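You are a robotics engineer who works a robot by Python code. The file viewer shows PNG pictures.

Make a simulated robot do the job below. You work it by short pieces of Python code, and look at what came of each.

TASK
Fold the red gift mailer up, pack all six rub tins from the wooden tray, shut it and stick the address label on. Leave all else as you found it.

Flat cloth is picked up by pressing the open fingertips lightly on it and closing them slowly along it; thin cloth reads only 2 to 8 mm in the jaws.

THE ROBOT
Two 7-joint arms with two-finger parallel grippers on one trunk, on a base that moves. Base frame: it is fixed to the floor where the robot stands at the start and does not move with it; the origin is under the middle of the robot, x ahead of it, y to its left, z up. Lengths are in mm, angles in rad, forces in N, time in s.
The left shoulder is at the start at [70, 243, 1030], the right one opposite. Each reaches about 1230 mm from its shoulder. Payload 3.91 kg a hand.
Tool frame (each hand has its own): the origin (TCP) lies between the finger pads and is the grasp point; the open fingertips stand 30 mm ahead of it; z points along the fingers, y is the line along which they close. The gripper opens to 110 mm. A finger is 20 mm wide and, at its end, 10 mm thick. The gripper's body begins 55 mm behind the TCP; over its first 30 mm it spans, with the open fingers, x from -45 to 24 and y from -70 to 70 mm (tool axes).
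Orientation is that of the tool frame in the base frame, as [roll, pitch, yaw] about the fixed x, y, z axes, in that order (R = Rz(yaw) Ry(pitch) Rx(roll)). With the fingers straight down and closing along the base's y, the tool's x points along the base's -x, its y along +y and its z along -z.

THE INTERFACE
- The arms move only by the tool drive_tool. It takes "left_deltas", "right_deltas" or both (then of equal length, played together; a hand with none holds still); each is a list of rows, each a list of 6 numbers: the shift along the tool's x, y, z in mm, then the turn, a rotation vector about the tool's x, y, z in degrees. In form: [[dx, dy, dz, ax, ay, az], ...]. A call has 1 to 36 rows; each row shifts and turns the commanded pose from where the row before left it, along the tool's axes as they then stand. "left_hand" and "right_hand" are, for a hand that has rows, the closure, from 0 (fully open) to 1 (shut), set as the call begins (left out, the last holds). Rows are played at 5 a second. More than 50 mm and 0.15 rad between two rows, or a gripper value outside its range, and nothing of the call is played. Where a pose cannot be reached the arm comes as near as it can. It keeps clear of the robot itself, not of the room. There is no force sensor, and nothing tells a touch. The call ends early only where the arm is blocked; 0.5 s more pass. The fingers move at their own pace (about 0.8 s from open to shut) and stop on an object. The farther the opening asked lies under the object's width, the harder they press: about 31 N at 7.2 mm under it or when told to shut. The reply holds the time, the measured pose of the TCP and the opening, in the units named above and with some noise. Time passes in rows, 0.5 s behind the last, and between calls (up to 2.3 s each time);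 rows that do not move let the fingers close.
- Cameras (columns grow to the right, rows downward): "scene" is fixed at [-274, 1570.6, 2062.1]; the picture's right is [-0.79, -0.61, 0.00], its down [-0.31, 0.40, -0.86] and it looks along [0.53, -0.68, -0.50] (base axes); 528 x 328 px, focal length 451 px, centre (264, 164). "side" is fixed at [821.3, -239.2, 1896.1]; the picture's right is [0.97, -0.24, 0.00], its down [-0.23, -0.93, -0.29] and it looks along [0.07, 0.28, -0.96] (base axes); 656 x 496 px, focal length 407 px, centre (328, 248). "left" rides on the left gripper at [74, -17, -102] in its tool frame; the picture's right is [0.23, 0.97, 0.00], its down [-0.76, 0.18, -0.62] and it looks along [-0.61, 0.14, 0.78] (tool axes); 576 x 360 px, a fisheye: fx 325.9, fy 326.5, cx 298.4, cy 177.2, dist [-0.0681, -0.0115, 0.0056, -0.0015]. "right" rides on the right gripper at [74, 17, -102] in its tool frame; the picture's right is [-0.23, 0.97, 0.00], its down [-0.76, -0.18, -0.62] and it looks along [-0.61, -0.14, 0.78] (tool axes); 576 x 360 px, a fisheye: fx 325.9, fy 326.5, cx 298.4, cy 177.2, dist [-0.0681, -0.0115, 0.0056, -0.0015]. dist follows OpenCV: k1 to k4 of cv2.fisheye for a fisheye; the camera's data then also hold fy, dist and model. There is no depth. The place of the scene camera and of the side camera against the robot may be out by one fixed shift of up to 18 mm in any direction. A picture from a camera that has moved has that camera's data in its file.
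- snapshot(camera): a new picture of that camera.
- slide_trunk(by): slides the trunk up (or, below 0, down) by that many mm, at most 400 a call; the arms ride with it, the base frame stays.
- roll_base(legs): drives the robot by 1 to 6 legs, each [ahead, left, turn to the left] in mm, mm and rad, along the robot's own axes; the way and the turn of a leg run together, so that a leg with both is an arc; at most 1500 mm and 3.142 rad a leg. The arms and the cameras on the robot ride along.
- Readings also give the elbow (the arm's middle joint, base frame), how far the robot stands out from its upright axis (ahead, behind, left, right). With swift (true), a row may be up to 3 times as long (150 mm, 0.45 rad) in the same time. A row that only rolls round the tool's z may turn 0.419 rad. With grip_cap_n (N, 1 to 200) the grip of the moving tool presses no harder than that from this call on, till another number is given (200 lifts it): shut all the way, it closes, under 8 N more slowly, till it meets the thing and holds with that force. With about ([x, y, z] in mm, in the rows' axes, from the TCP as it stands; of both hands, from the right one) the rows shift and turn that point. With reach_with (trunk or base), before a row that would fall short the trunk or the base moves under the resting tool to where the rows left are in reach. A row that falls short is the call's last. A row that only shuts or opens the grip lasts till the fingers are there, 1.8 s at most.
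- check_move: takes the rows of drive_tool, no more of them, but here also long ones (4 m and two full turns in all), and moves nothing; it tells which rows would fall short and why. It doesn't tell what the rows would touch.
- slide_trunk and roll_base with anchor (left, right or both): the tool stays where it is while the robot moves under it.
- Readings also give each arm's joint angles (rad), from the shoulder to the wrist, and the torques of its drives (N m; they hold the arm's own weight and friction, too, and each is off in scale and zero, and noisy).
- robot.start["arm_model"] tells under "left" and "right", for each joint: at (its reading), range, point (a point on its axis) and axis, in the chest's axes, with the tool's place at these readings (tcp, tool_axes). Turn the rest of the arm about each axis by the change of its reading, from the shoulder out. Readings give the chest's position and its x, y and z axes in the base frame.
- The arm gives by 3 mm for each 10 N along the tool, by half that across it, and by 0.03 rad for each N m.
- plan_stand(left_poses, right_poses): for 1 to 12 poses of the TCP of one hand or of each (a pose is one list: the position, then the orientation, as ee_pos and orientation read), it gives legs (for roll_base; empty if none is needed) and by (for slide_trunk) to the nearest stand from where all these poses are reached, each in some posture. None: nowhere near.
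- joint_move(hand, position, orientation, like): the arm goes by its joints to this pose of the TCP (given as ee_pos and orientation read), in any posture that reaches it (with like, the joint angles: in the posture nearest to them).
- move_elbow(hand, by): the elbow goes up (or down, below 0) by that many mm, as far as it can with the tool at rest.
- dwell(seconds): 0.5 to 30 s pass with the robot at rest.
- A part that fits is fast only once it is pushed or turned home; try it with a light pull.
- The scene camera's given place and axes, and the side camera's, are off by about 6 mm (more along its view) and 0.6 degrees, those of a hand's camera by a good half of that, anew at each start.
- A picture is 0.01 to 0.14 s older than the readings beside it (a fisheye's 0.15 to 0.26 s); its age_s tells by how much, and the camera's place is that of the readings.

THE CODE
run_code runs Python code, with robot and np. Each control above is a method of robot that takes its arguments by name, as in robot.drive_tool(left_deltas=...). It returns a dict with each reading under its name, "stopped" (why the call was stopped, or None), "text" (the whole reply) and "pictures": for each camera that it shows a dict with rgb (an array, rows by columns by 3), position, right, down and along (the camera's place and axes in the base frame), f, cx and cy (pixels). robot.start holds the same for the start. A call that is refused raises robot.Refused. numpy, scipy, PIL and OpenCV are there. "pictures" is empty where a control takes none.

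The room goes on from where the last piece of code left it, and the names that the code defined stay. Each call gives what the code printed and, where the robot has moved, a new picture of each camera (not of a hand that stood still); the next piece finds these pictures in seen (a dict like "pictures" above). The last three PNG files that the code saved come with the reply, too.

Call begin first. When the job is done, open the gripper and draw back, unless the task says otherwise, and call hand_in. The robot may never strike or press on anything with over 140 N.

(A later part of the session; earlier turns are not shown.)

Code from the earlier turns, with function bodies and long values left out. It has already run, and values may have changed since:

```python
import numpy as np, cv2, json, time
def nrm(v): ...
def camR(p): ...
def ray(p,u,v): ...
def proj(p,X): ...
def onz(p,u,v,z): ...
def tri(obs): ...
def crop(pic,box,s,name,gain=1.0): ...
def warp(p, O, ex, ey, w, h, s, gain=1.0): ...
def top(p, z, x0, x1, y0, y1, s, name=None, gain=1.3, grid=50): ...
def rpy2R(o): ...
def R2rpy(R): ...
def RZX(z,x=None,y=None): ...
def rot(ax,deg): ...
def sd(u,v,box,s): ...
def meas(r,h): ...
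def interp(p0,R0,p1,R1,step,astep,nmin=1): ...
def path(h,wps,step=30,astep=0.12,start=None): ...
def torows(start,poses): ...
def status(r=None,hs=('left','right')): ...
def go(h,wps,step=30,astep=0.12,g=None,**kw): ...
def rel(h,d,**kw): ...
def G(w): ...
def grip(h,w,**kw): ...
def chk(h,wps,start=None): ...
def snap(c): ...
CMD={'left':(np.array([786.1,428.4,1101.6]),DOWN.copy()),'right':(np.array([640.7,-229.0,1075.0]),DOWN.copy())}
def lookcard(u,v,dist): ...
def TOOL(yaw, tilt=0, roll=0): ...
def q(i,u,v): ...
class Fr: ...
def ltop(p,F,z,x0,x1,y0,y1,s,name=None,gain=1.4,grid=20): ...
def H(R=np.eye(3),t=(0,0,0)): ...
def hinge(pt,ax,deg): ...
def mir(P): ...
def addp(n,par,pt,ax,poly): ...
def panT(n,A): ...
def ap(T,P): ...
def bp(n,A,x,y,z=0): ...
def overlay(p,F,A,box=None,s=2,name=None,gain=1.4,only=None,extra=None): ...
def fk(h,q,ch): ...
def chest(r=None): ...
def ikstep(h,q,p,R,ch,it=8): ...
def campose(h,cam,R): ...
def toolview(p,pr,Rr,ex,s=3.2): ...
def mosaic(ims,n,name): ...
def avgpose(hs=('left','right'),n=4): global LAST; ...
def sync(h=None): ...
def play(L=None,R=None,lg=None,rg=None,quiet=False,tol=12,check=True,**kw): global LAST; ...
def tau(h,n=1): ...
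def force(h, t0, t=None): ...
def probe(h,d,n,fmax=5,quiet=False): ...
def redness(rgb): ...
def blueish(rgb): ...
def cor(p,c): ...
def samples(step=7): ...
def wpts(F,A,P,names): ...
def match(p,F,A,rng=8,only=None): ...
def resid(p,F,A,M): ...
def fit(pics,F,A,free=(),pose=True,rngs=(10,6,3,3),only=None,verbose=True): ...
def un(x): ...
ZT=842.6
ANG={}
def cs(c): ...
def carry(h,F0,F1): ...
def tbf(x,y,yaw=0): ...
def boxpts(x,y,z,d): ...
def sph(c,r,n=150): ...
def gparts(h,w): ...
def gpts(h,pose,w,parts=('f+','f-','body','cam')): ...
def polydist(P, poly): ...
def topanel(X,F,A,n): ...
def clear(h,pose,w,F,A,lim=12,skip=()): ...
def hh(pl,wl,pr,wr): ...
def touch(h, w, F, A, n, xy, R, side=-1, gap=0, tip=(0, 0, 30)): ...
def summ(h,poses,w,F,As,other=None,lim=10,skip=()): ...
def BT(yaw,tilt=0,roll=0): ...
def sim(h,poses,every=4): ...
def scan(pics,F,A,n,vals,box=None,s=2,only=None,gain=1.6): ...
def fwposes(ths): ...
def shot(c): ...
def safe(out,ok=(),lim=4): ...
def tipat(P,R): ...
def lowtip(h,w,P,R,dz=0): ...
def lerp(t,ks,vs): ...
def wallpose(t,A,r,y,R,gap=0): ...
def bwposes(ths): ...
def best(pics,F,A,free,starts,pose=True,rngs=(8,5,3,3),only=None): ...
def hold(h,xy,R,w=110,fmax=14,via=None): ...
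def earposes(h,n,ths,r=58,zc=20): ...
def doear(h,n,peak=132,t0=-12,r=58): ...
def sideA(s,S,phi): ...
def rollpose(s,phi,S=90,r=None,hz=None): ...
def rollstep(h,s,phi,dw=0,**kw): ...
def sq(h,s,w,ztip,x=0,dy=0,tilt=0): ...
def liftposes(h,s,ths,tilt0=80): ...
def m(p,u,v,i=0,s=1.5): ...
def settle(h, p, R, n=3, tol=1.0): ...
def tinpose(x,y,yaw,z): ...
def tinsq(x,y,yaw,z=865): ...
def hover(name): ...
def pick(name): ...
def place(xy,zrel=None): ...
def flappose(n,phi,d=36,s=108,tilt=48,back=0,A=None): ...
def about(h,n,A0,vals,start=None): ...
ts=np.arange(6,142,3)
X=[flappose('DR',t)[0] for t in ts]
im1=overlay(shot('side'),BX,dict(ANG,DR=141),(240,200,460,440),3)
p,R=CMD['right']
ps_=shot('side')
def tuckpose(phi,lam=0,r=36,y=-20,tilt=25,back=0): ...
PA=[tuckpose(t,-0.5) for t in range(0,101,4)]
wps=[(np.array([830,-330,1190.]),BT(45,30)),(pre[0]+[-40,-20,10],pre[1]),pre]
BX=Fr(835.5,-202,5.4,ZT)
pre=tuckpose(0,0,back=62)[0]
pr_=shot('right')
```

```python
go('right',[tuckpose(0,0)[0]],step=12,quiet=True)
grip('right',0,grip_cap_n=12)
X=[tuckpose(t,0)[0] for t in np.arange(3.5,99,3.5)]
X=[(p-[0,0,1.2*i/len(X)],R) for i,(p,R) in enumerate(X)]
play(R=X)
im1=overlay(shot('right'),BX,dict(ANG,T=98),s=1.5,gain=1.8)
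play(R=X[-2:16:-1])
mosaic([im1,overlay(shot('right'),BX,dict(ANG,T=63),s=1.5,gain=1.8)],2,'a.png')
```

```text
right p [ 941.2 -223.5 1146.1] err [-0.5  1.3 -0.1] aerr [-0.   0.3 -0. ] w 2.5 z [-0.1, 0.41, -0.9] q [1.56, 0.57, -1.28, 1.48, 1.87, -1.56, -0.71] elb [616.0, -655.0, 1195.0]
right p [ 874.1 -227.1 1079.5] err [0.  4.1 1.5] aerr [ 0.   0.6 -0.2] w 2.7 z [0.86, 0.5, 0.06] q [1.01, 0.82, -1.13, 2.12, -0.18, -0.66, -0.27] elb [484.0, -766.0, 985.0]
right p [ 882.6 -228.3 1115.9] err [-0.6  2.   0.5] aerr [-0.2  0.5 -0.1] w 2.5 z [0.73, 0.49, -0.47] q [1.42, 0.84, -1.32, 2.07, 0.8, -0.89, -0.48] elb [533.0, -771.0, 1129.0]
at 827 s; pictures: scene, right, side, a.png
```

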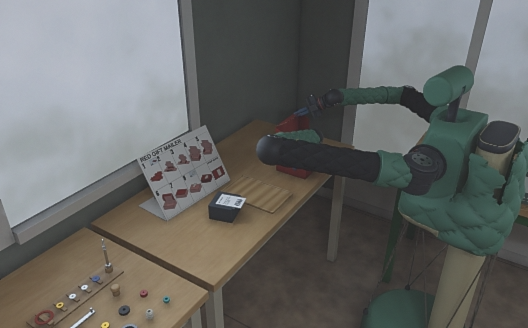

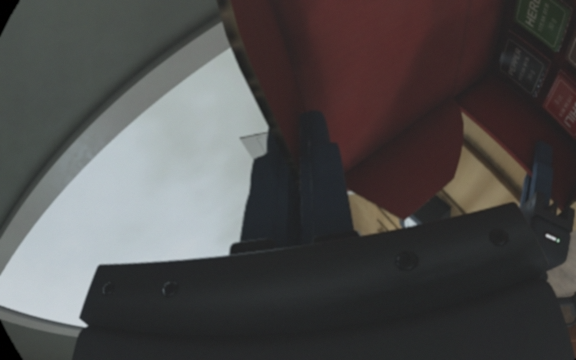

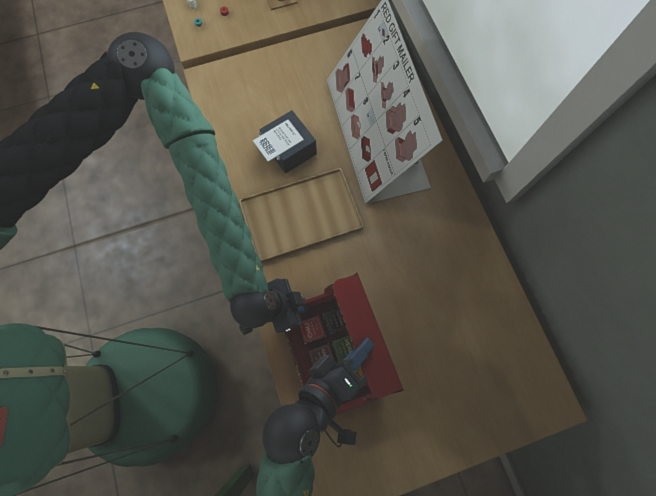

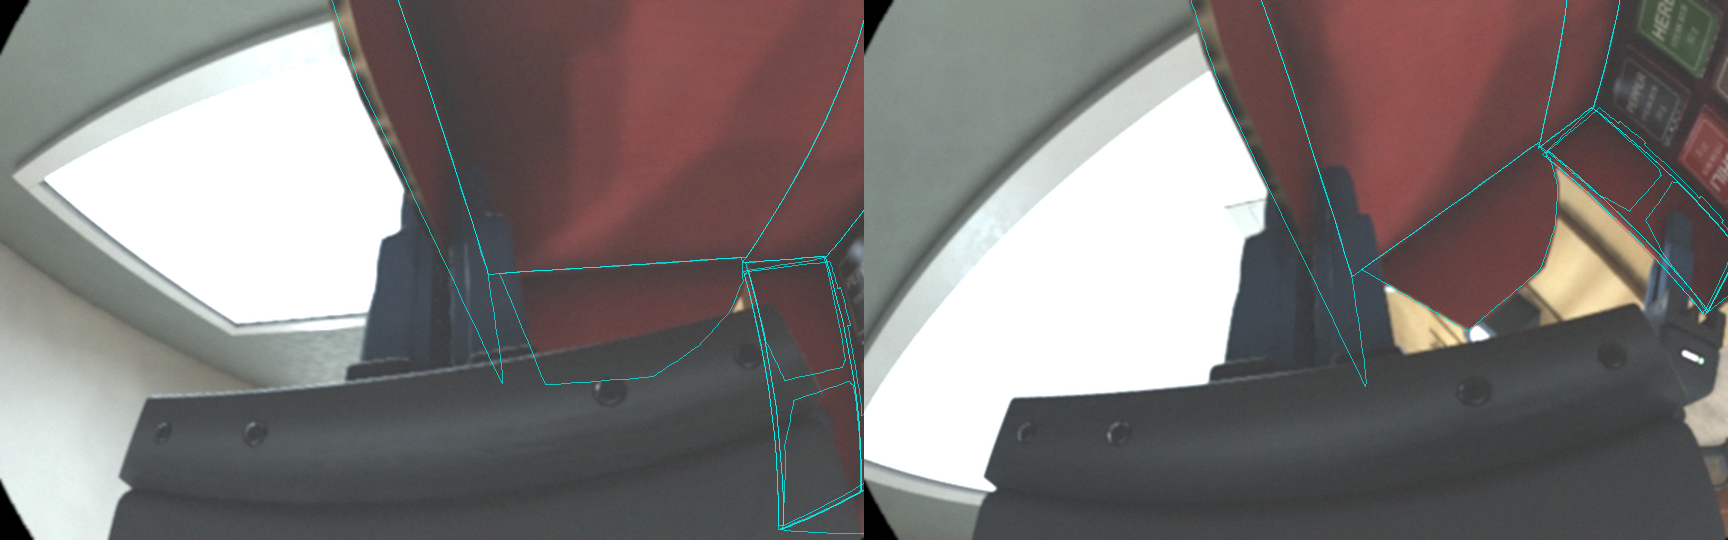

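```python
ANG['T']=63
grip('left',36,grip_cap_n=200,quiet=True)
wps=[(CMD['left'][0]+BX.d(-30,0,80),None),(BX.w(-40,230,170),BT(-60,35,-100)),(BX.w(30,235,130),BT(-90,60,180))]
safe(summ('left',path('left',wps,10),36,BX,ANG,(CMD['right'],3)))
go('left',wps,step=20)
P0=CMD['right']; A0=dict(ANG)
def tuckmove(lam,phi,dz=0):
    T0=H(BX.R,BX.o)@panT('T',A0); T=H(BX.R,BX.o)@panT('T',dict(A0,lid=lam,T=phi))@np.linalg.inv(T0)
    return ap(T,P0[0])+[0,0,dz],T[:3,:3]@P0[1]
ls=np.arange(2,49,2.); X=[tuckmove(l,lerp(l,[0,48],[63,52]),-0.03*l) for l in ls]; As=[dict(ANG,lid=l,T=lerp(l,[0,48],[63,52])) for l in ls]
safe(summ('right',X,3,BX,As,(CMD['left'],36)),ok=[('f','T')]); chk('right',X[::4]+X[-1:])
play(R=X[:10])
pl_=shot('left'); ps_=shot('side')
overlay(pl_,BX,As[9],s=2,name='a.png',gain=1.8)
mosaic([overlay(ps_,BX,As[9],(260,250,440,440),4),overlay(ps_,BX,As[9],(260,250,440,440),4,only=[],gain=2)],2,'b.png')
```

```text
left {'hands': (110.1, 8)}
left p [843.1  34.1 975.3] err [-0.2 -0.7  2.7] aerr [-0.1  0.1 -0.3] w 35.8 z [0.08, -0.86, -0.5] q [1.4, 1.02, -1.55, 1.83, 2.34, -0.75, 2.03] elb [451.0, 536.0, 1133.0]
right {'f+:T': (1.2, 0), 'f-:T': (0.0, 0), 'hands': (233.5, 23)}
right every row is in reach
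right p [ 818.3 -231.  1094.7] err [-1.7  5.3  1.9] aerr [ 0.1 -0.6 -0.4] w 2.6 z [0.84, 0.5, -0.23] q [1.21, 0.9, -1.26, 2.26, 0.29, -0.86, -0.32] elb [488.0, -795.0, 1071.0]
at 837 s; pictures: scene, right, left, side, a.png, b.png
```

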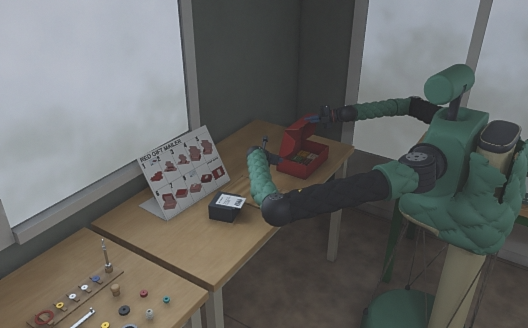

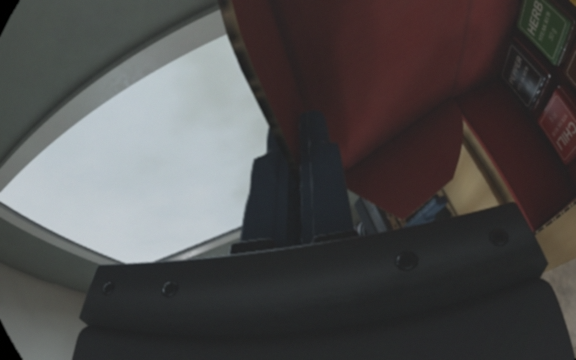

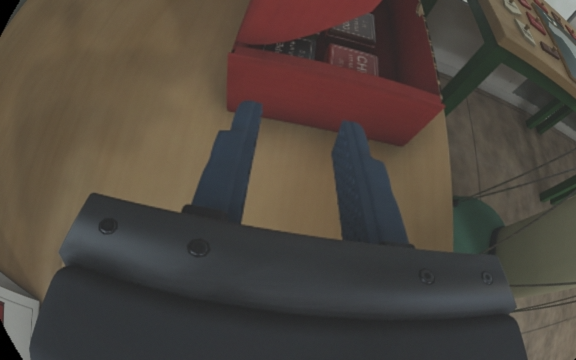

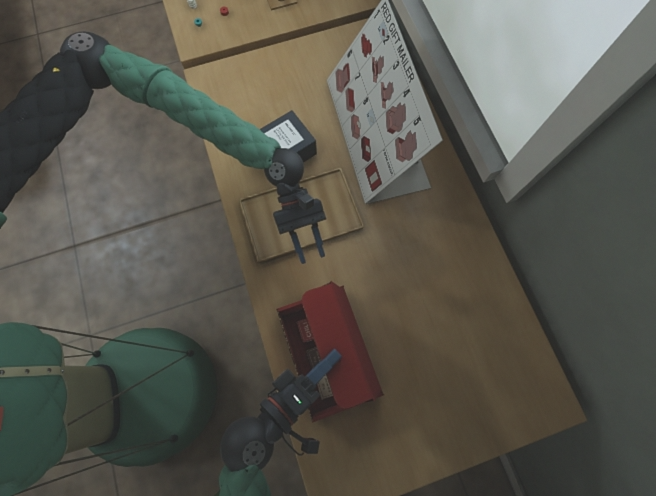

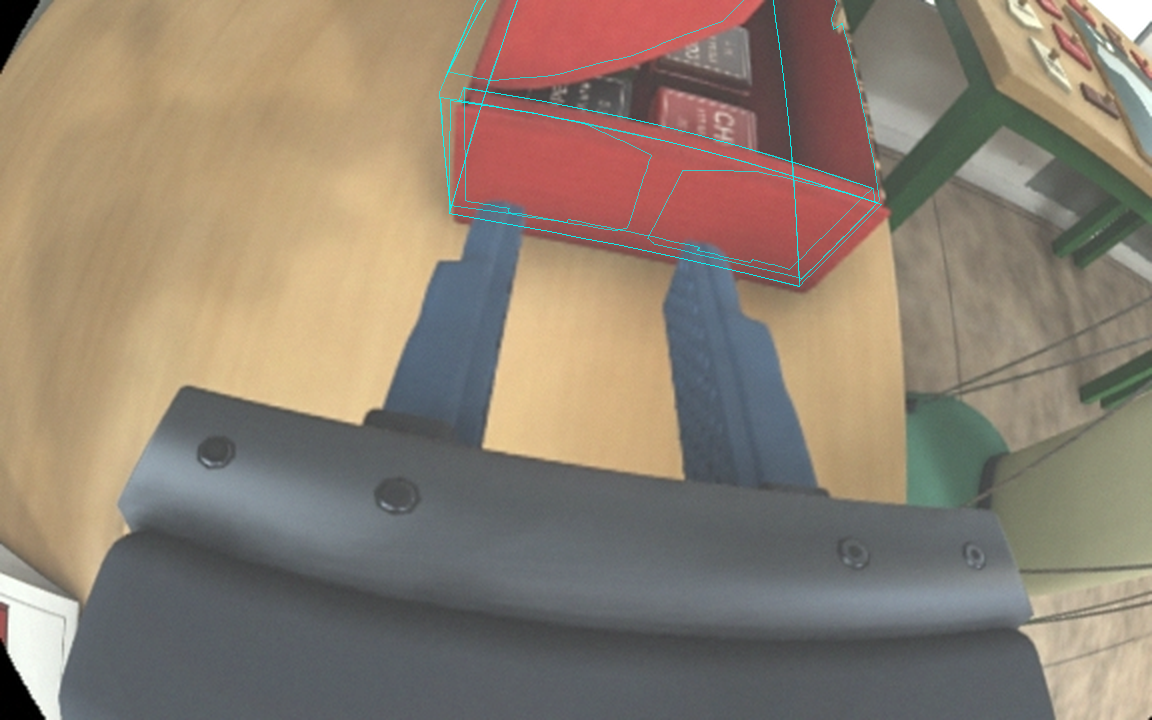

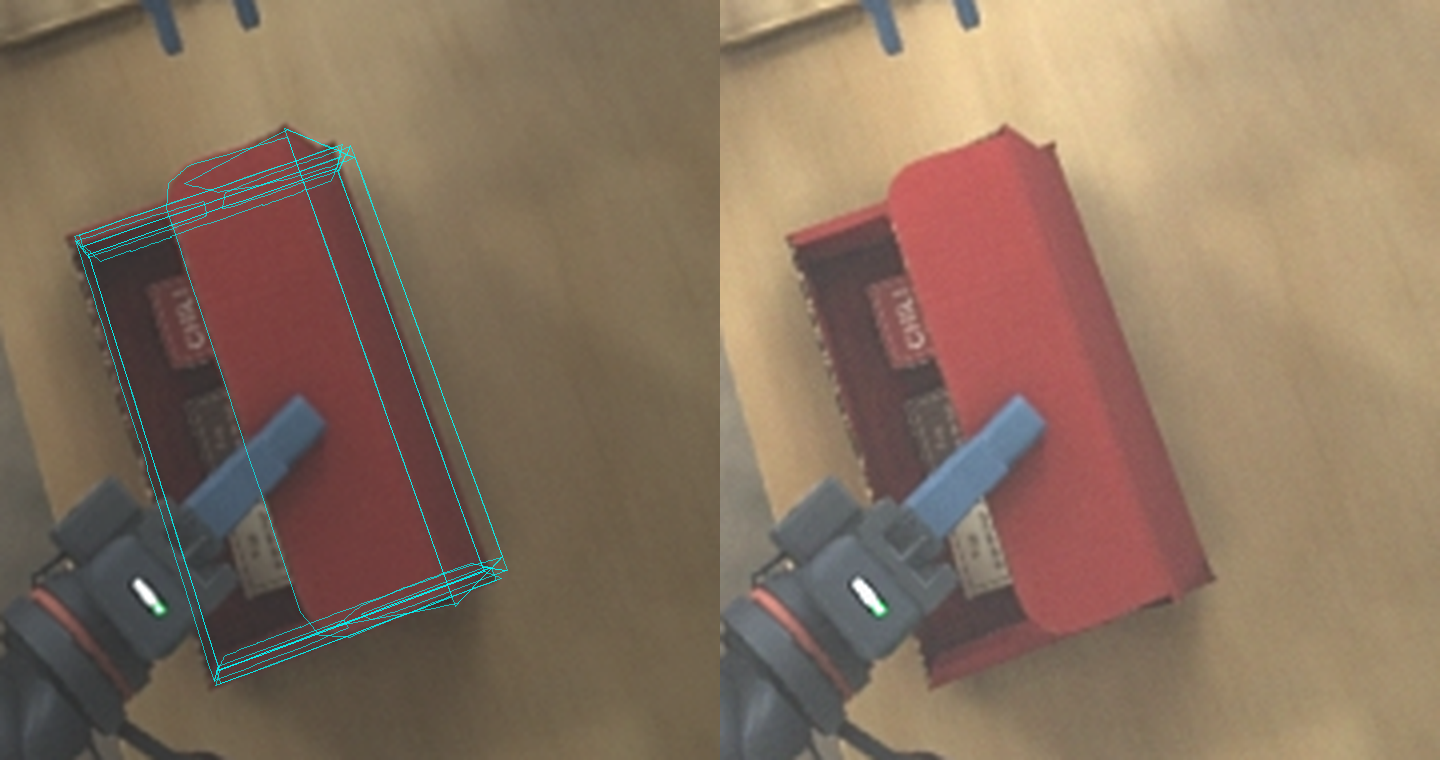

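```python
play(R=path('right',X[10:17],step=3))
pl_=shot('left'); ps_=shot('side'); pr_=shot('right')
mosaic([overlay(pl_,BX,As[16],(200,0,480,180),3,only=[],gain=1.6),overlay(pr_,BX,As[16],(296,0,576,180),3,only=[],gain=2.4)],2,'a.png')
mosaic([overlay(ps_,BX,As[16],(260,250,440,440),4),overlay(ps_,BX,As[16],(260,250,440,440),4,only=[],gain=2)],2,'b.png')
```

```text
right p [ 778.7 -236.  1067.8] err [-2.7  3.9  3.1] aerr [ 0.4 -0.7 -0.4] w 2.6 z [0.86, 0.5, -0.05] q [1.05, 0.92, -1.22, 2.33, -0.07, -0.83, -0.23] elb [454.0, -803.0, 1020.0]
at 842 s; pictures: scene, right, side, a.png, b.png
```

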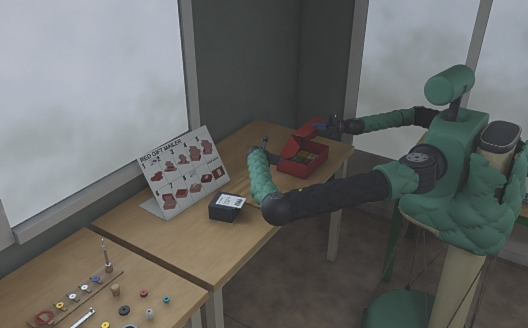

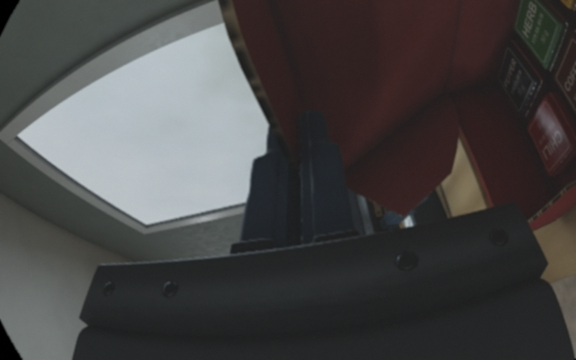

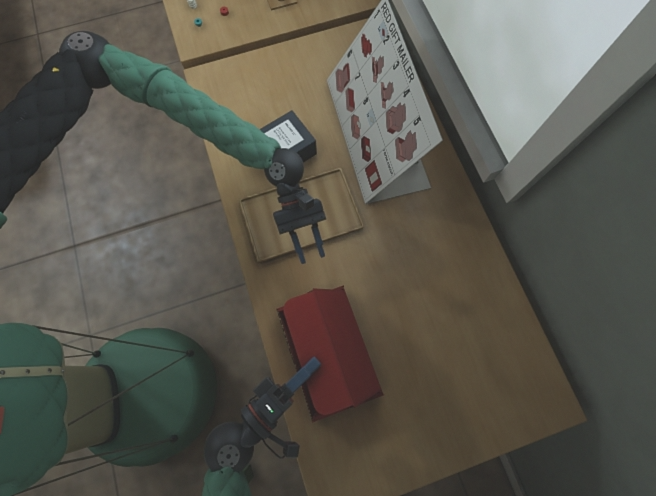

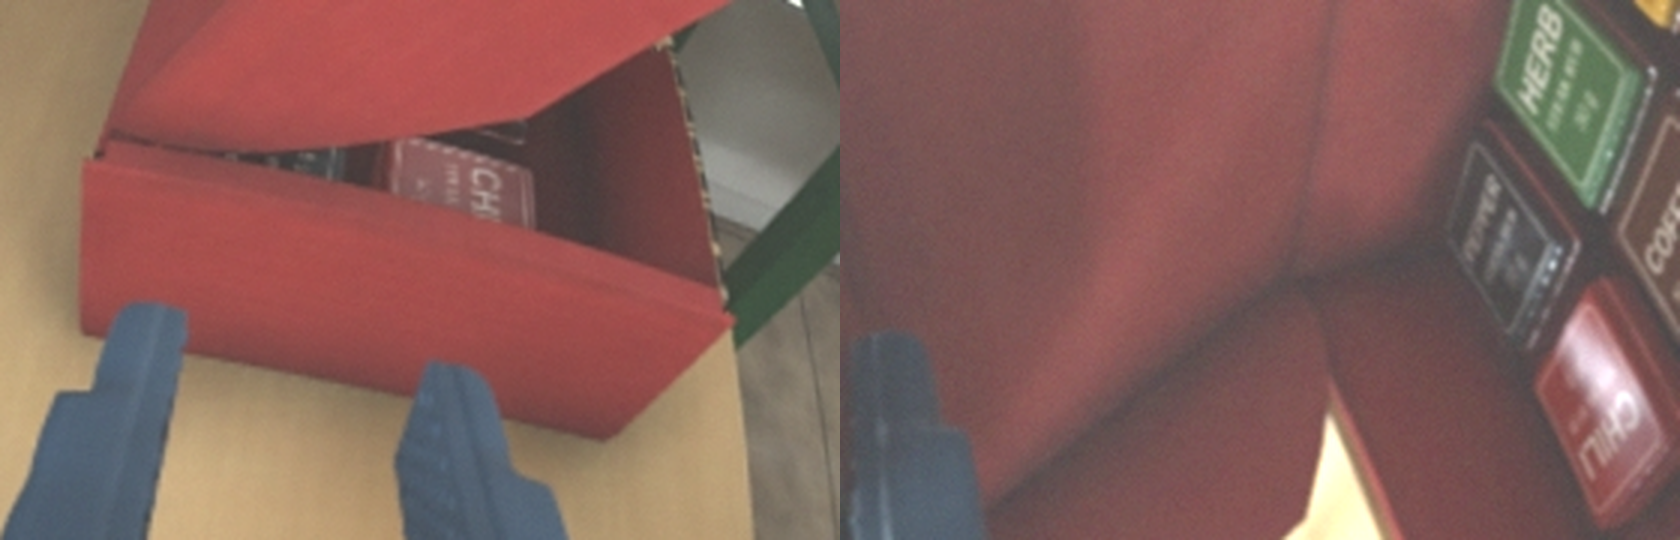

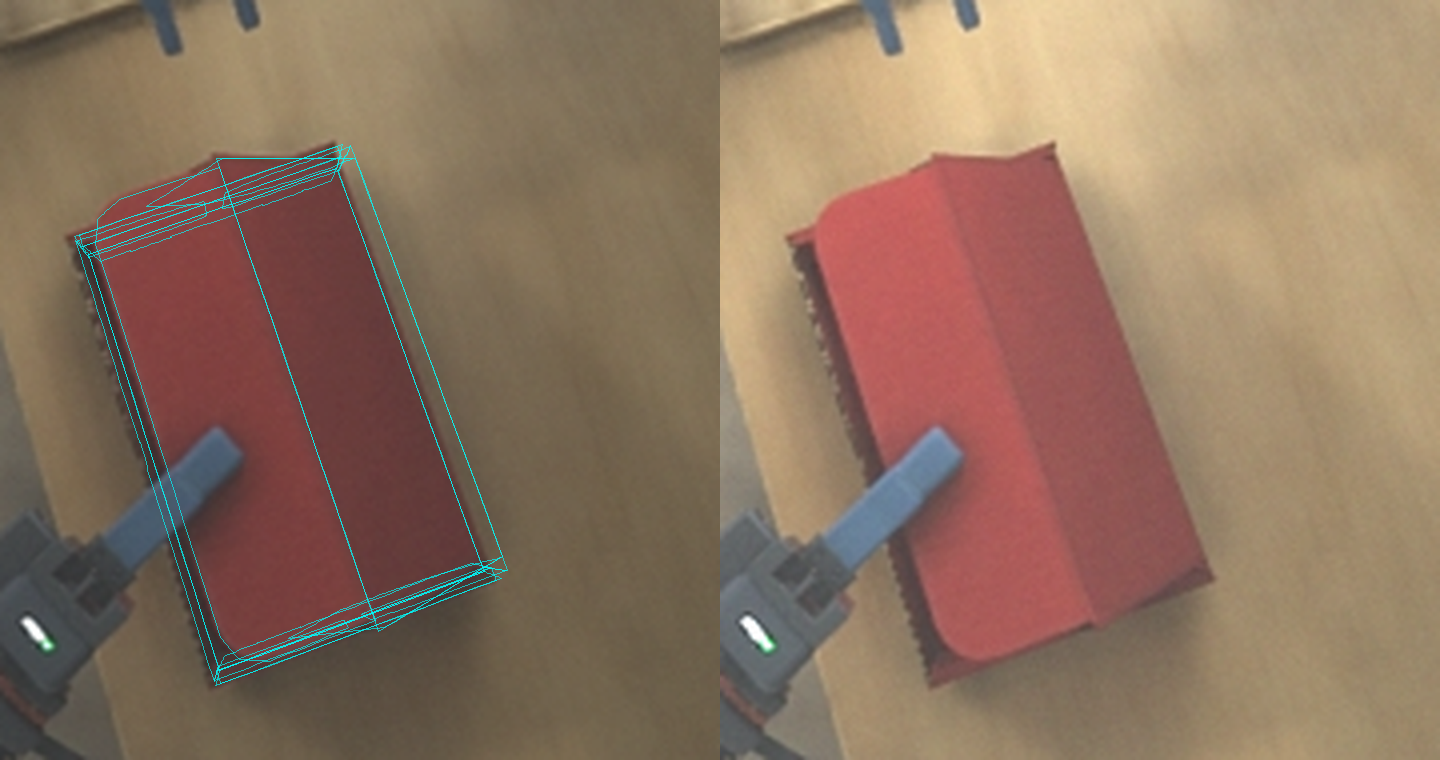

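```python
LAST=robot.dwell(seconds=0.5); status()
play(R=path('right',X[17:],step=3))
pl_=shot('left'); ps_=shot('side'); pr_=shot('right')
mosaic([overlay(pl_,BX,As[-1],(200,0,480,180),3,only=[],gain=1.6),overlay(pr_,BX,As[-1],(296,0,576,180),3,only=[],gain=2.4)],2,'a.png')
mosaic([overlay(ps_,BX,As[-1],(260,250,440,440),4),overlay(ps_,BX,As[-1],(260,250,440,440),4,only=[],gain=2)],2,'b.png')
```

```text
left p [842.9  33.7 975.6] err [-0.4 -1.1  3. ] aerr [0.1 0.1 0. ] w 35.8 z [0.08, -0.86, -0.5] q [1.41, 1.02, -1.57, 1.83, 2.35, -0.75, 2.02] elb [451.0, 531.0, 1137.0]
right p [ 778.7 -235.8 1067.7] err [-2.7  4.1  3. ] aerr [ 0.2 -0.7 -0.3] w 2.7 z [0.86, 0.5, -0.06] q [1.05, 0.92, -1.22, 2.33, -0.07, -0.83, -0.23] elb [454.0, -803.0, 1020.0]
right p [ 748.  -238.5 1030.6] err [-1.9  4.4  2.5] aerr [ 0.  -0.9 -0.1] w 2.6 z [0.86, 0.5, 0.12] q [0.84, 0.92, -1.17, 2.35, -0.48, -0.77, -0.13] elb [417.0, -804.0, 960.0]
at 848 s; pictures: scene, right, side, a.png, b.png
```

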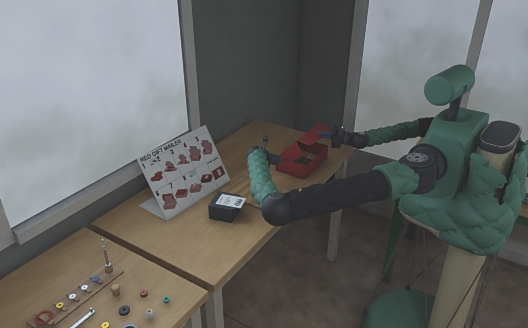

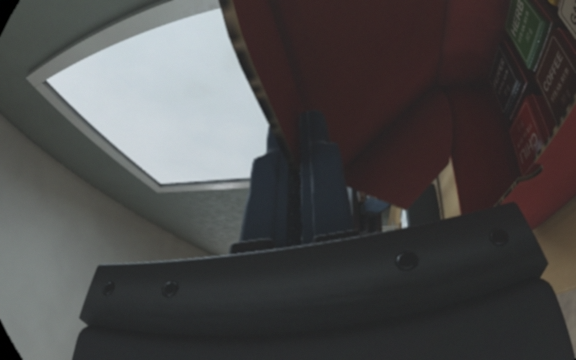

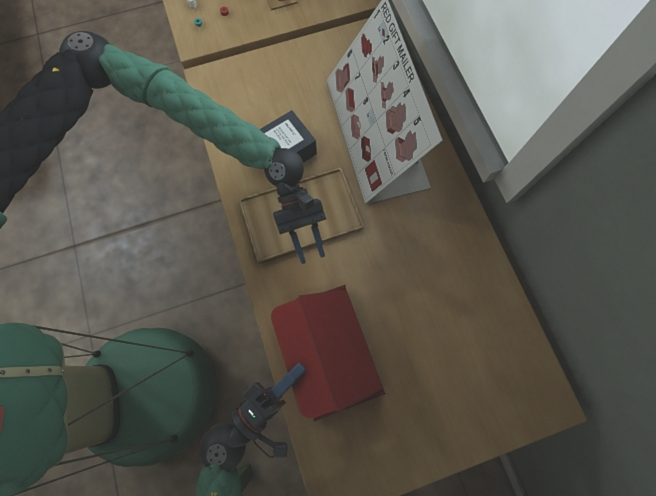

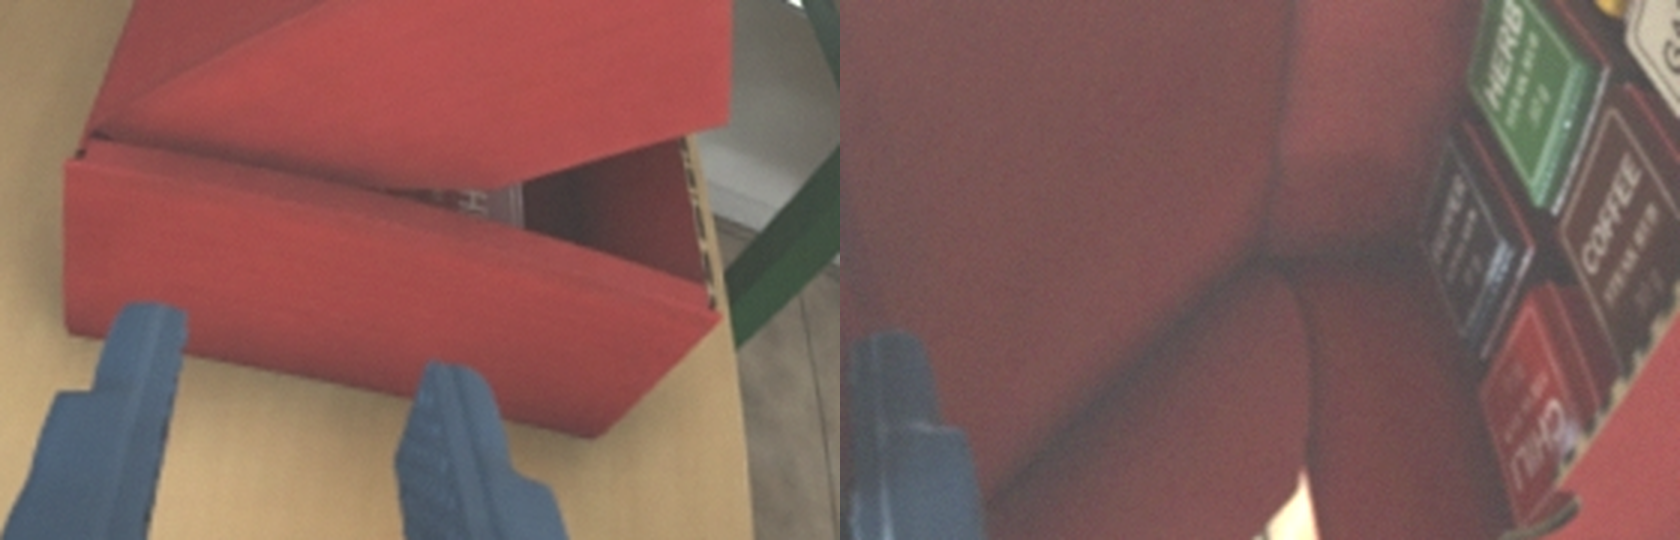

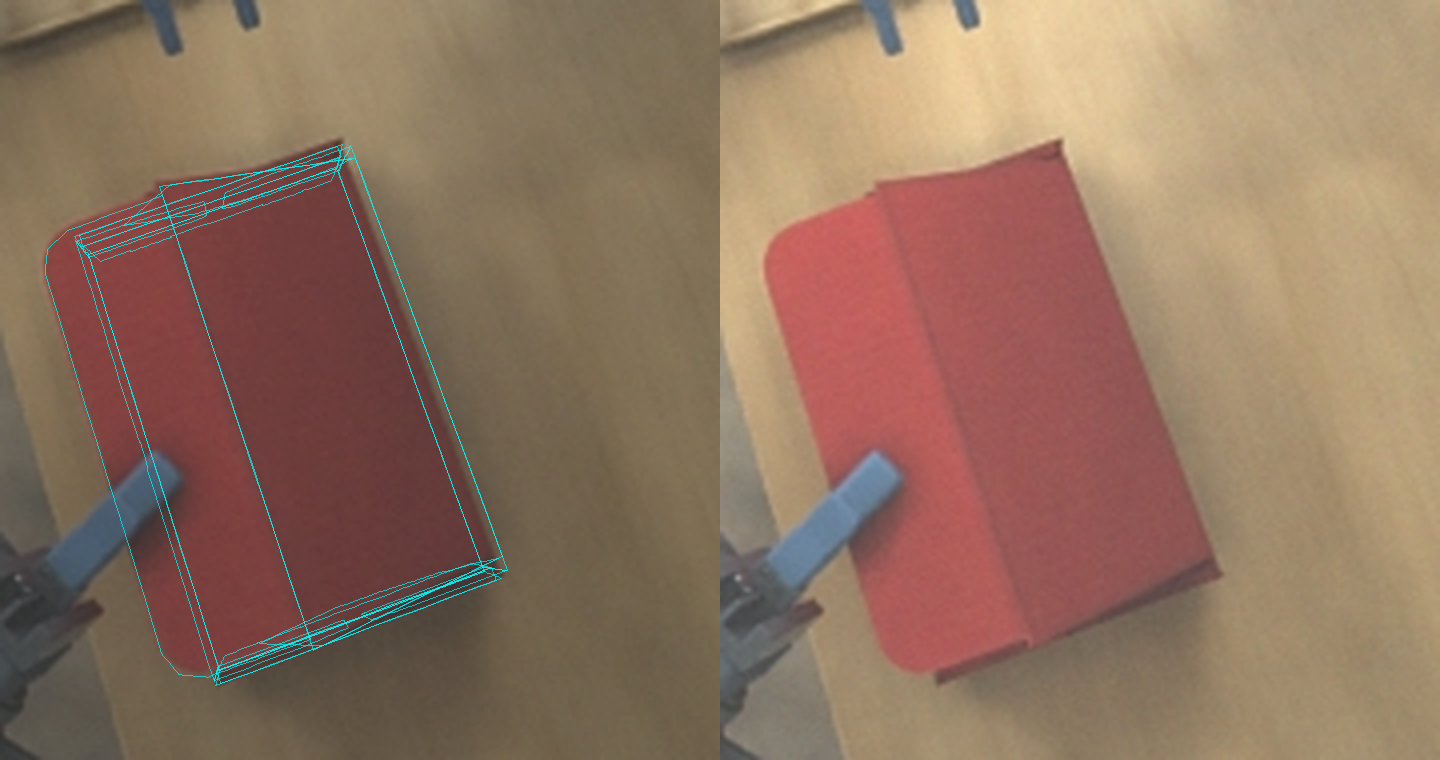

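```python
play(R=X[-2:13:-1],quiet=True)
grip('right',36,grip_cap_n=200,quiet=True)
p,R=CMD['right']; go('right',[(p-R[:,2]*62,R)],step=12)
go('right',[(BX.w(-120,-200,250),BT(45,35,60))],step=20)
ANG.update(B=90,lid=25,T=62)
pl_=shot('left'); ps_=shot('side'); pr_=shot('right'); pc_=shot('scene')
F2,A=best([ps_,pl_,pr_,pc_],BX,ANG,['lid','T'],[{'lid':l} for l in (16,20,24,28)],rngs=(8,5,3,3))
mosaic([overlay(pl_,F2,A,s=1.5,gain=1.6),overlay(pr_,F2,A,s=1.5,gain=2)],2,'a.png')
mosaic([overlay(ps_,F2,A,(260,250,440,440),4),overlay(pc_,F2,A,(255,100,345,195),8)],2,'b.png')
```

```text
right p [ 737.3 -266.6 1081.3] err [-1.5  3.7  0.4] aerr [-0.4  0.   0.1] w 35.4 z [0.85, 0.51, -0.12] q [1.08, 1.03, -1.22, 2.44, 0.05, -0.85, -0.24] elb [419.0, -843.0, 1050.0]
right p [ 731.6 -407.2 1092.6] err [-3.3  5.2  0. ] aerr [ 0.1  0.2 -0.3] w 35.4 z [0.36, 0.44, -0.82] q [0.97, 1.09, -0.7, 2.23, 1.46, -1.38, 1.18] elb [382.0, -864.0, 1057.0]
best 570 [ 836.8 -198.7    5.1] {'lid': 25.0, 'T': 58.7} [np.int64(570), np.int64(569), np.int64(567), np.int64(566)]
at 860 s; pictures: scene, right, side, a.png, b.png
```

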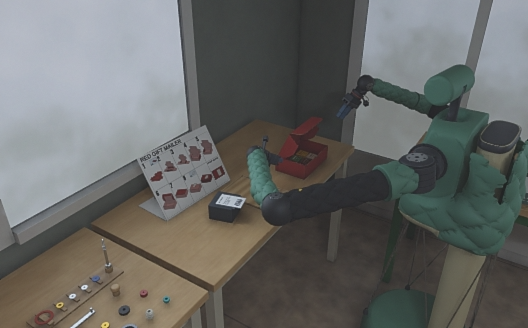

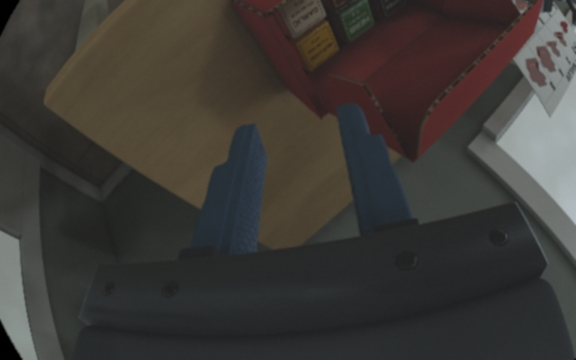

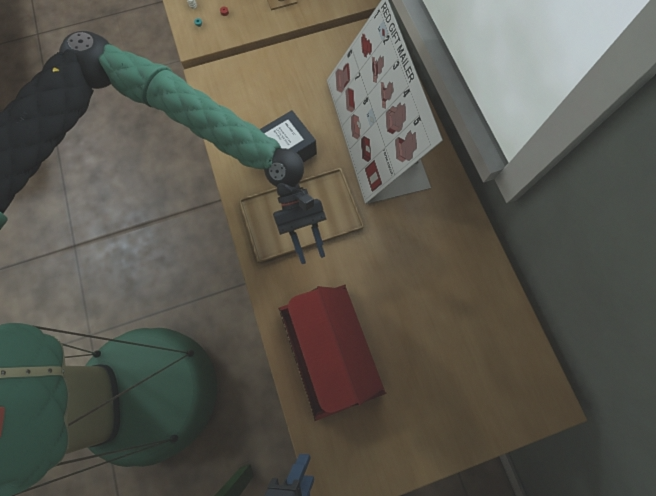

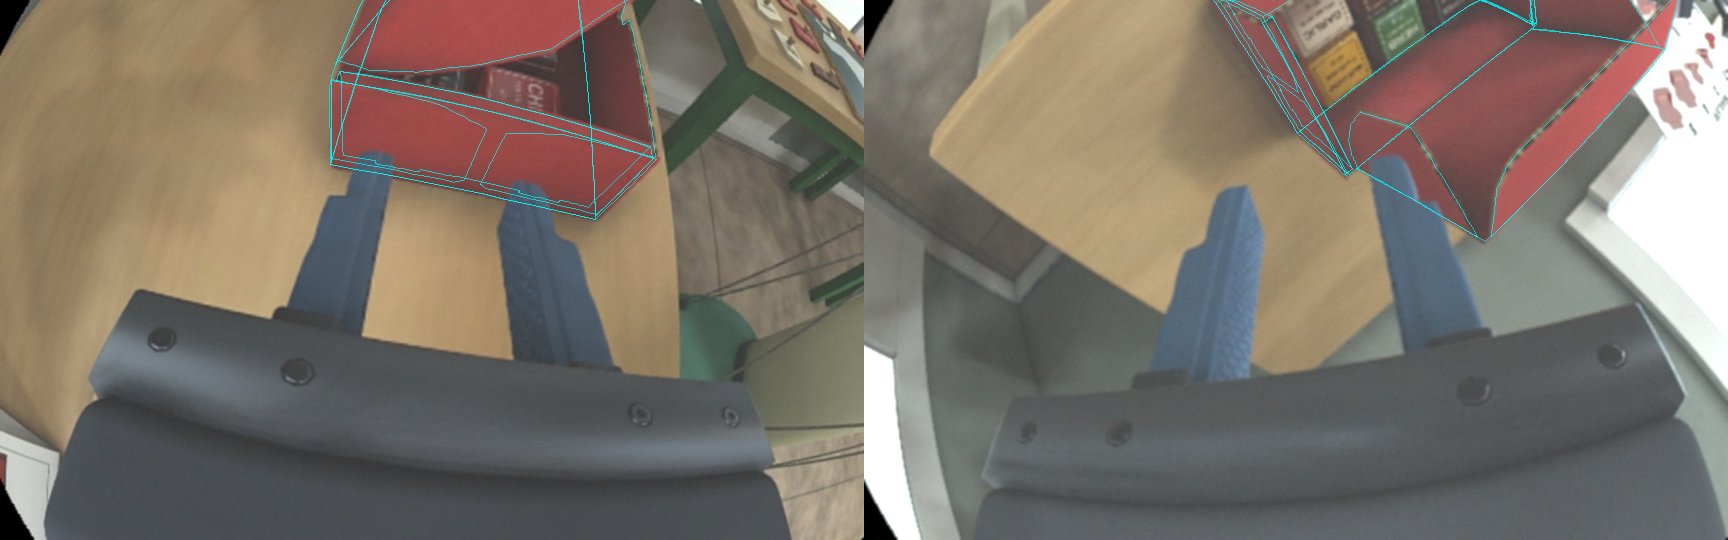

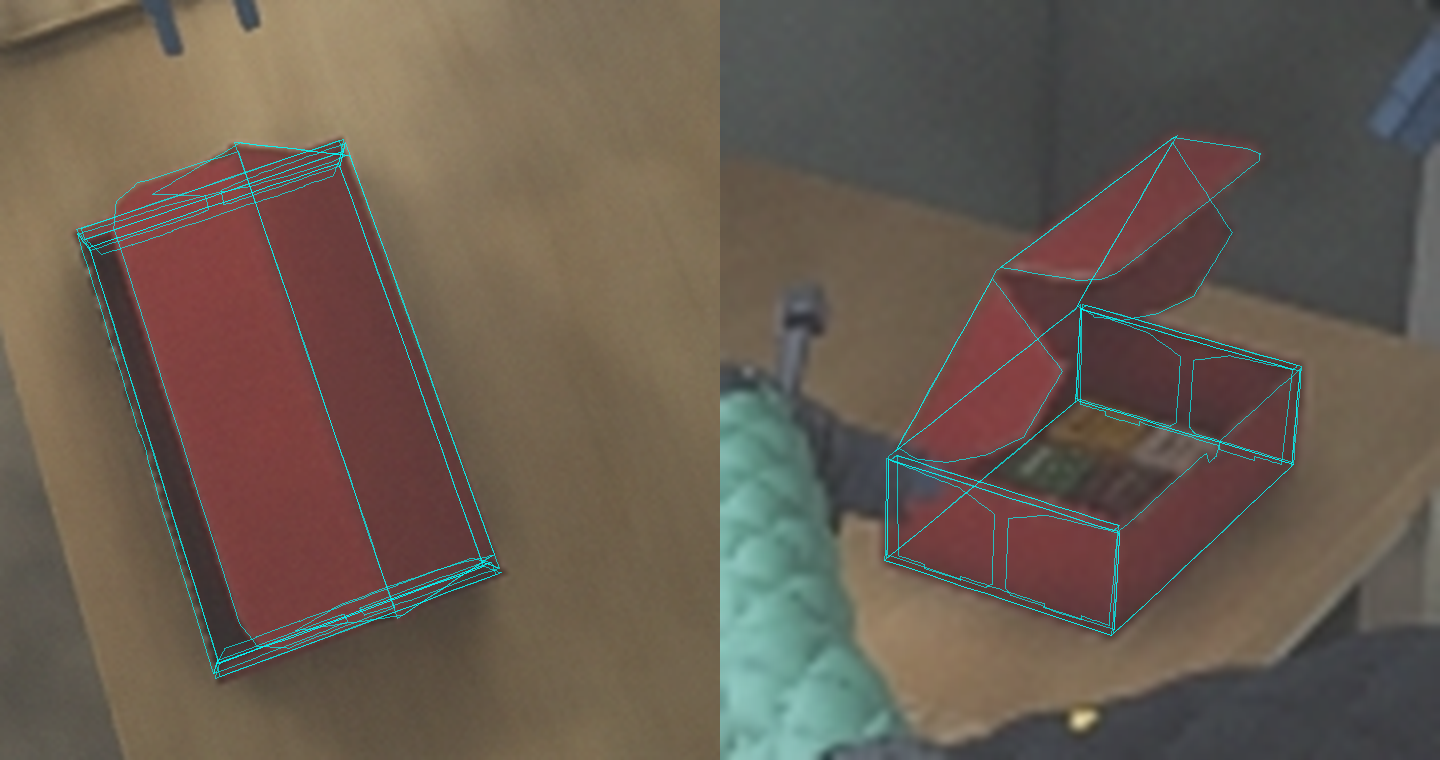

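```python
sync(); BX=F2; ANG.update(lid=25,T=59)
pb=touch('left',0,BX,ANG,'B',(84+20,72),BT(-113,58,180),gap=-1.0)
wps=[(BX.w(130,215,110),BT(-105,58,180)),(pb[0]+BX.d(22,40,12),pb[1]),(pb[0]+BX.d(8,0,0),pb[1])]
safe(summ('left',path('left',wps,10),0,BX,ANG,(CMD['right'],36))); print(clear('left',pb,0,BX,ANG,15))
def Cpose(lam,phi,a=42,r=44,y=35,lean=12):
    A=dict(ANG,lid=lam,T=phi)
    Pl=bp('lid',A,325-a,y,-1.5)-[0,0,1.5]; Pt=bp('T',A,325+r,y,-1.5)-[0,0,1.5]
    u=Pl-Pt; w=np.linalg.norm(u); u/=w
    z=np.array([u[2],0,-u[0]]); z=z*np.cos(np.radians(lean))+np.array([0,1,0])*np.sin(np.radians(lean))
    R=BX.R@RZX(z,y=-u)
    return (BX.w((Pl+Pt)/2)-R[:,2]*30+BX.R@np.array([u[2],0,-u[0]])*-1.0,R),w,A,BX.w(Pt)
plan=[(48,66),(50,76),(52,86),(54,95),(56,102),(58,108),(62,108),(66,108),(69,108),(71.5,108)]
for l,f in plan:
    ps,w,A,_=Cpose(l,f); print(l,f,round(w,1),np.round(BX.R.T@ps[1][:,2],2).tolist(),BX.l(ps[0]),'tuck tip',bp('T',A,396,0,-1.5),clear('right',ps,w,BX,A,8),hh(pb,0,ps,w))
ps0,w0,_,Pt0=Cpose(48,66)
ph1=[(ps0[0]+Cpose(l,lerp(l,[25,48],[59,66]))[3]-Pt0+[0,0,lerp(l,[25,48],[3,0])],ps0[1]) for l in np.arange(25,49,2.3)]
print(ps0[1].round(2)); summ('right',ph1,w0,BX,[dict(ANG,lid=l,T=lerp(l,[25,48],[59,66])) for l in np.arange(25,49,2.3)],(pb,0))
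wr=[(ph1[0][0]+BX.d(-50,-90,40),ps0[1]),(ph1[0][0]+[0,0,25],ps0[1])]
summ('right',path('right',wr,10),w0,BX,ANG,(pb,0),lim=20); chk('right',wr+ph1[::3]+[Cpose(*x)[0] for x in plan]); chk('left',wps+[pb])
```

```text
left {'hands': (373.5, 26), 'f+:B': (7.0, 26)}
{'f+:base': 13.1, 'f+:B': 0.0, 'f+:table': 14.5, 'f-:B': 8.5, 'f-:table': 14.5, 'body:SL': 12.6, 'body:tL': 14.0}
48 66 73.8 [-0.14, 0.21, -0.97] [-38.2  28.8 193.4] tuck tip [-103.7    0.   159.1] {'f+:T': 0.0, 'f-:lid': 0.0} 143.2
50 76 69.6 [-0.02, 0.21, -0.98] [-43.2  28.8 185.8] tuck tip [-100.3    0.   141.7] {'f+:T': 0.0, 'f-:lid': 0.0} 147.2
52 86 65.0 [0.11, 0.21, -0.97] [-47.2  28.8 178.3] tuck tip [-94.3   0.  126. ] {'f+:T': 0.0, 'f-:lid': 0.0} 147.9
54 95 60.3 [0.22, 0.21, -0.95] [-50.4  28.8 171.1] tuck tip [-86.9   0.  113.1] {'f+:T': 0.0, 'f-:lid': 0.0} 147.3
56 102 56.5 [0.31, 0.21, -0.93] [-53.2  28.8 164.5] tuck tip [-80.4   0.  103.2] {'f+:T': 0.0, 'f-:lid': 0.0} 147.9
58 108 53.0 [0.39, 0.21, -0.9] [-55.6  28.8 158.3] tuck tip [-74.1   0.   95.1] {'f+:T': 0.0, 'f-:lid': 0.0} 149.5
62 108 53.0 [0.46, 0.21, -0.87] [-61.   28.8 148.4] tuck tip [-75.1   0.   84.1] {'f+:T': 0.0, 'f-:lid': 0.0} 149.8
66 108 53.0 [0.51, 0.21, -0.83] [-65.8  28.8 138.1] tuck tip [-75.2   0.   73. ] {'f+:T': 0.0, 'f-:lid': 0.0} 150.2
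69 108 53.0 [0.56, 0.21, -0.8] [-68.9  28.8 130.1] tuck tip [-74.8   0.   64.6] {'f+:T': 0.0, 'f-:lid': 0.0} 150.5
71.5 108 53.0 [0.59, 0.21, -0.78] [-71.2  28.8 123.4] tuck tip [-74.1   0.   57.7] {'f+:F': 2.7, 'f+:T': 0.0, 'f-:lid': 0.0} 149.4
[[ 0.1 -1.  -0.2]
 [-1.  -0.1  0.2]
 [-0.2  0.1 -1. ]]
right {'f+:T': (0.0, 0), 'hands': (119.2, 0), 'f-:lid': (0.0, 9)}
right {'hands': (132.0, 27), 'f-:T': (10.6, 11)}
right every row is in reach
left every row is in reach
at 862 s; pictures: scene, side
```

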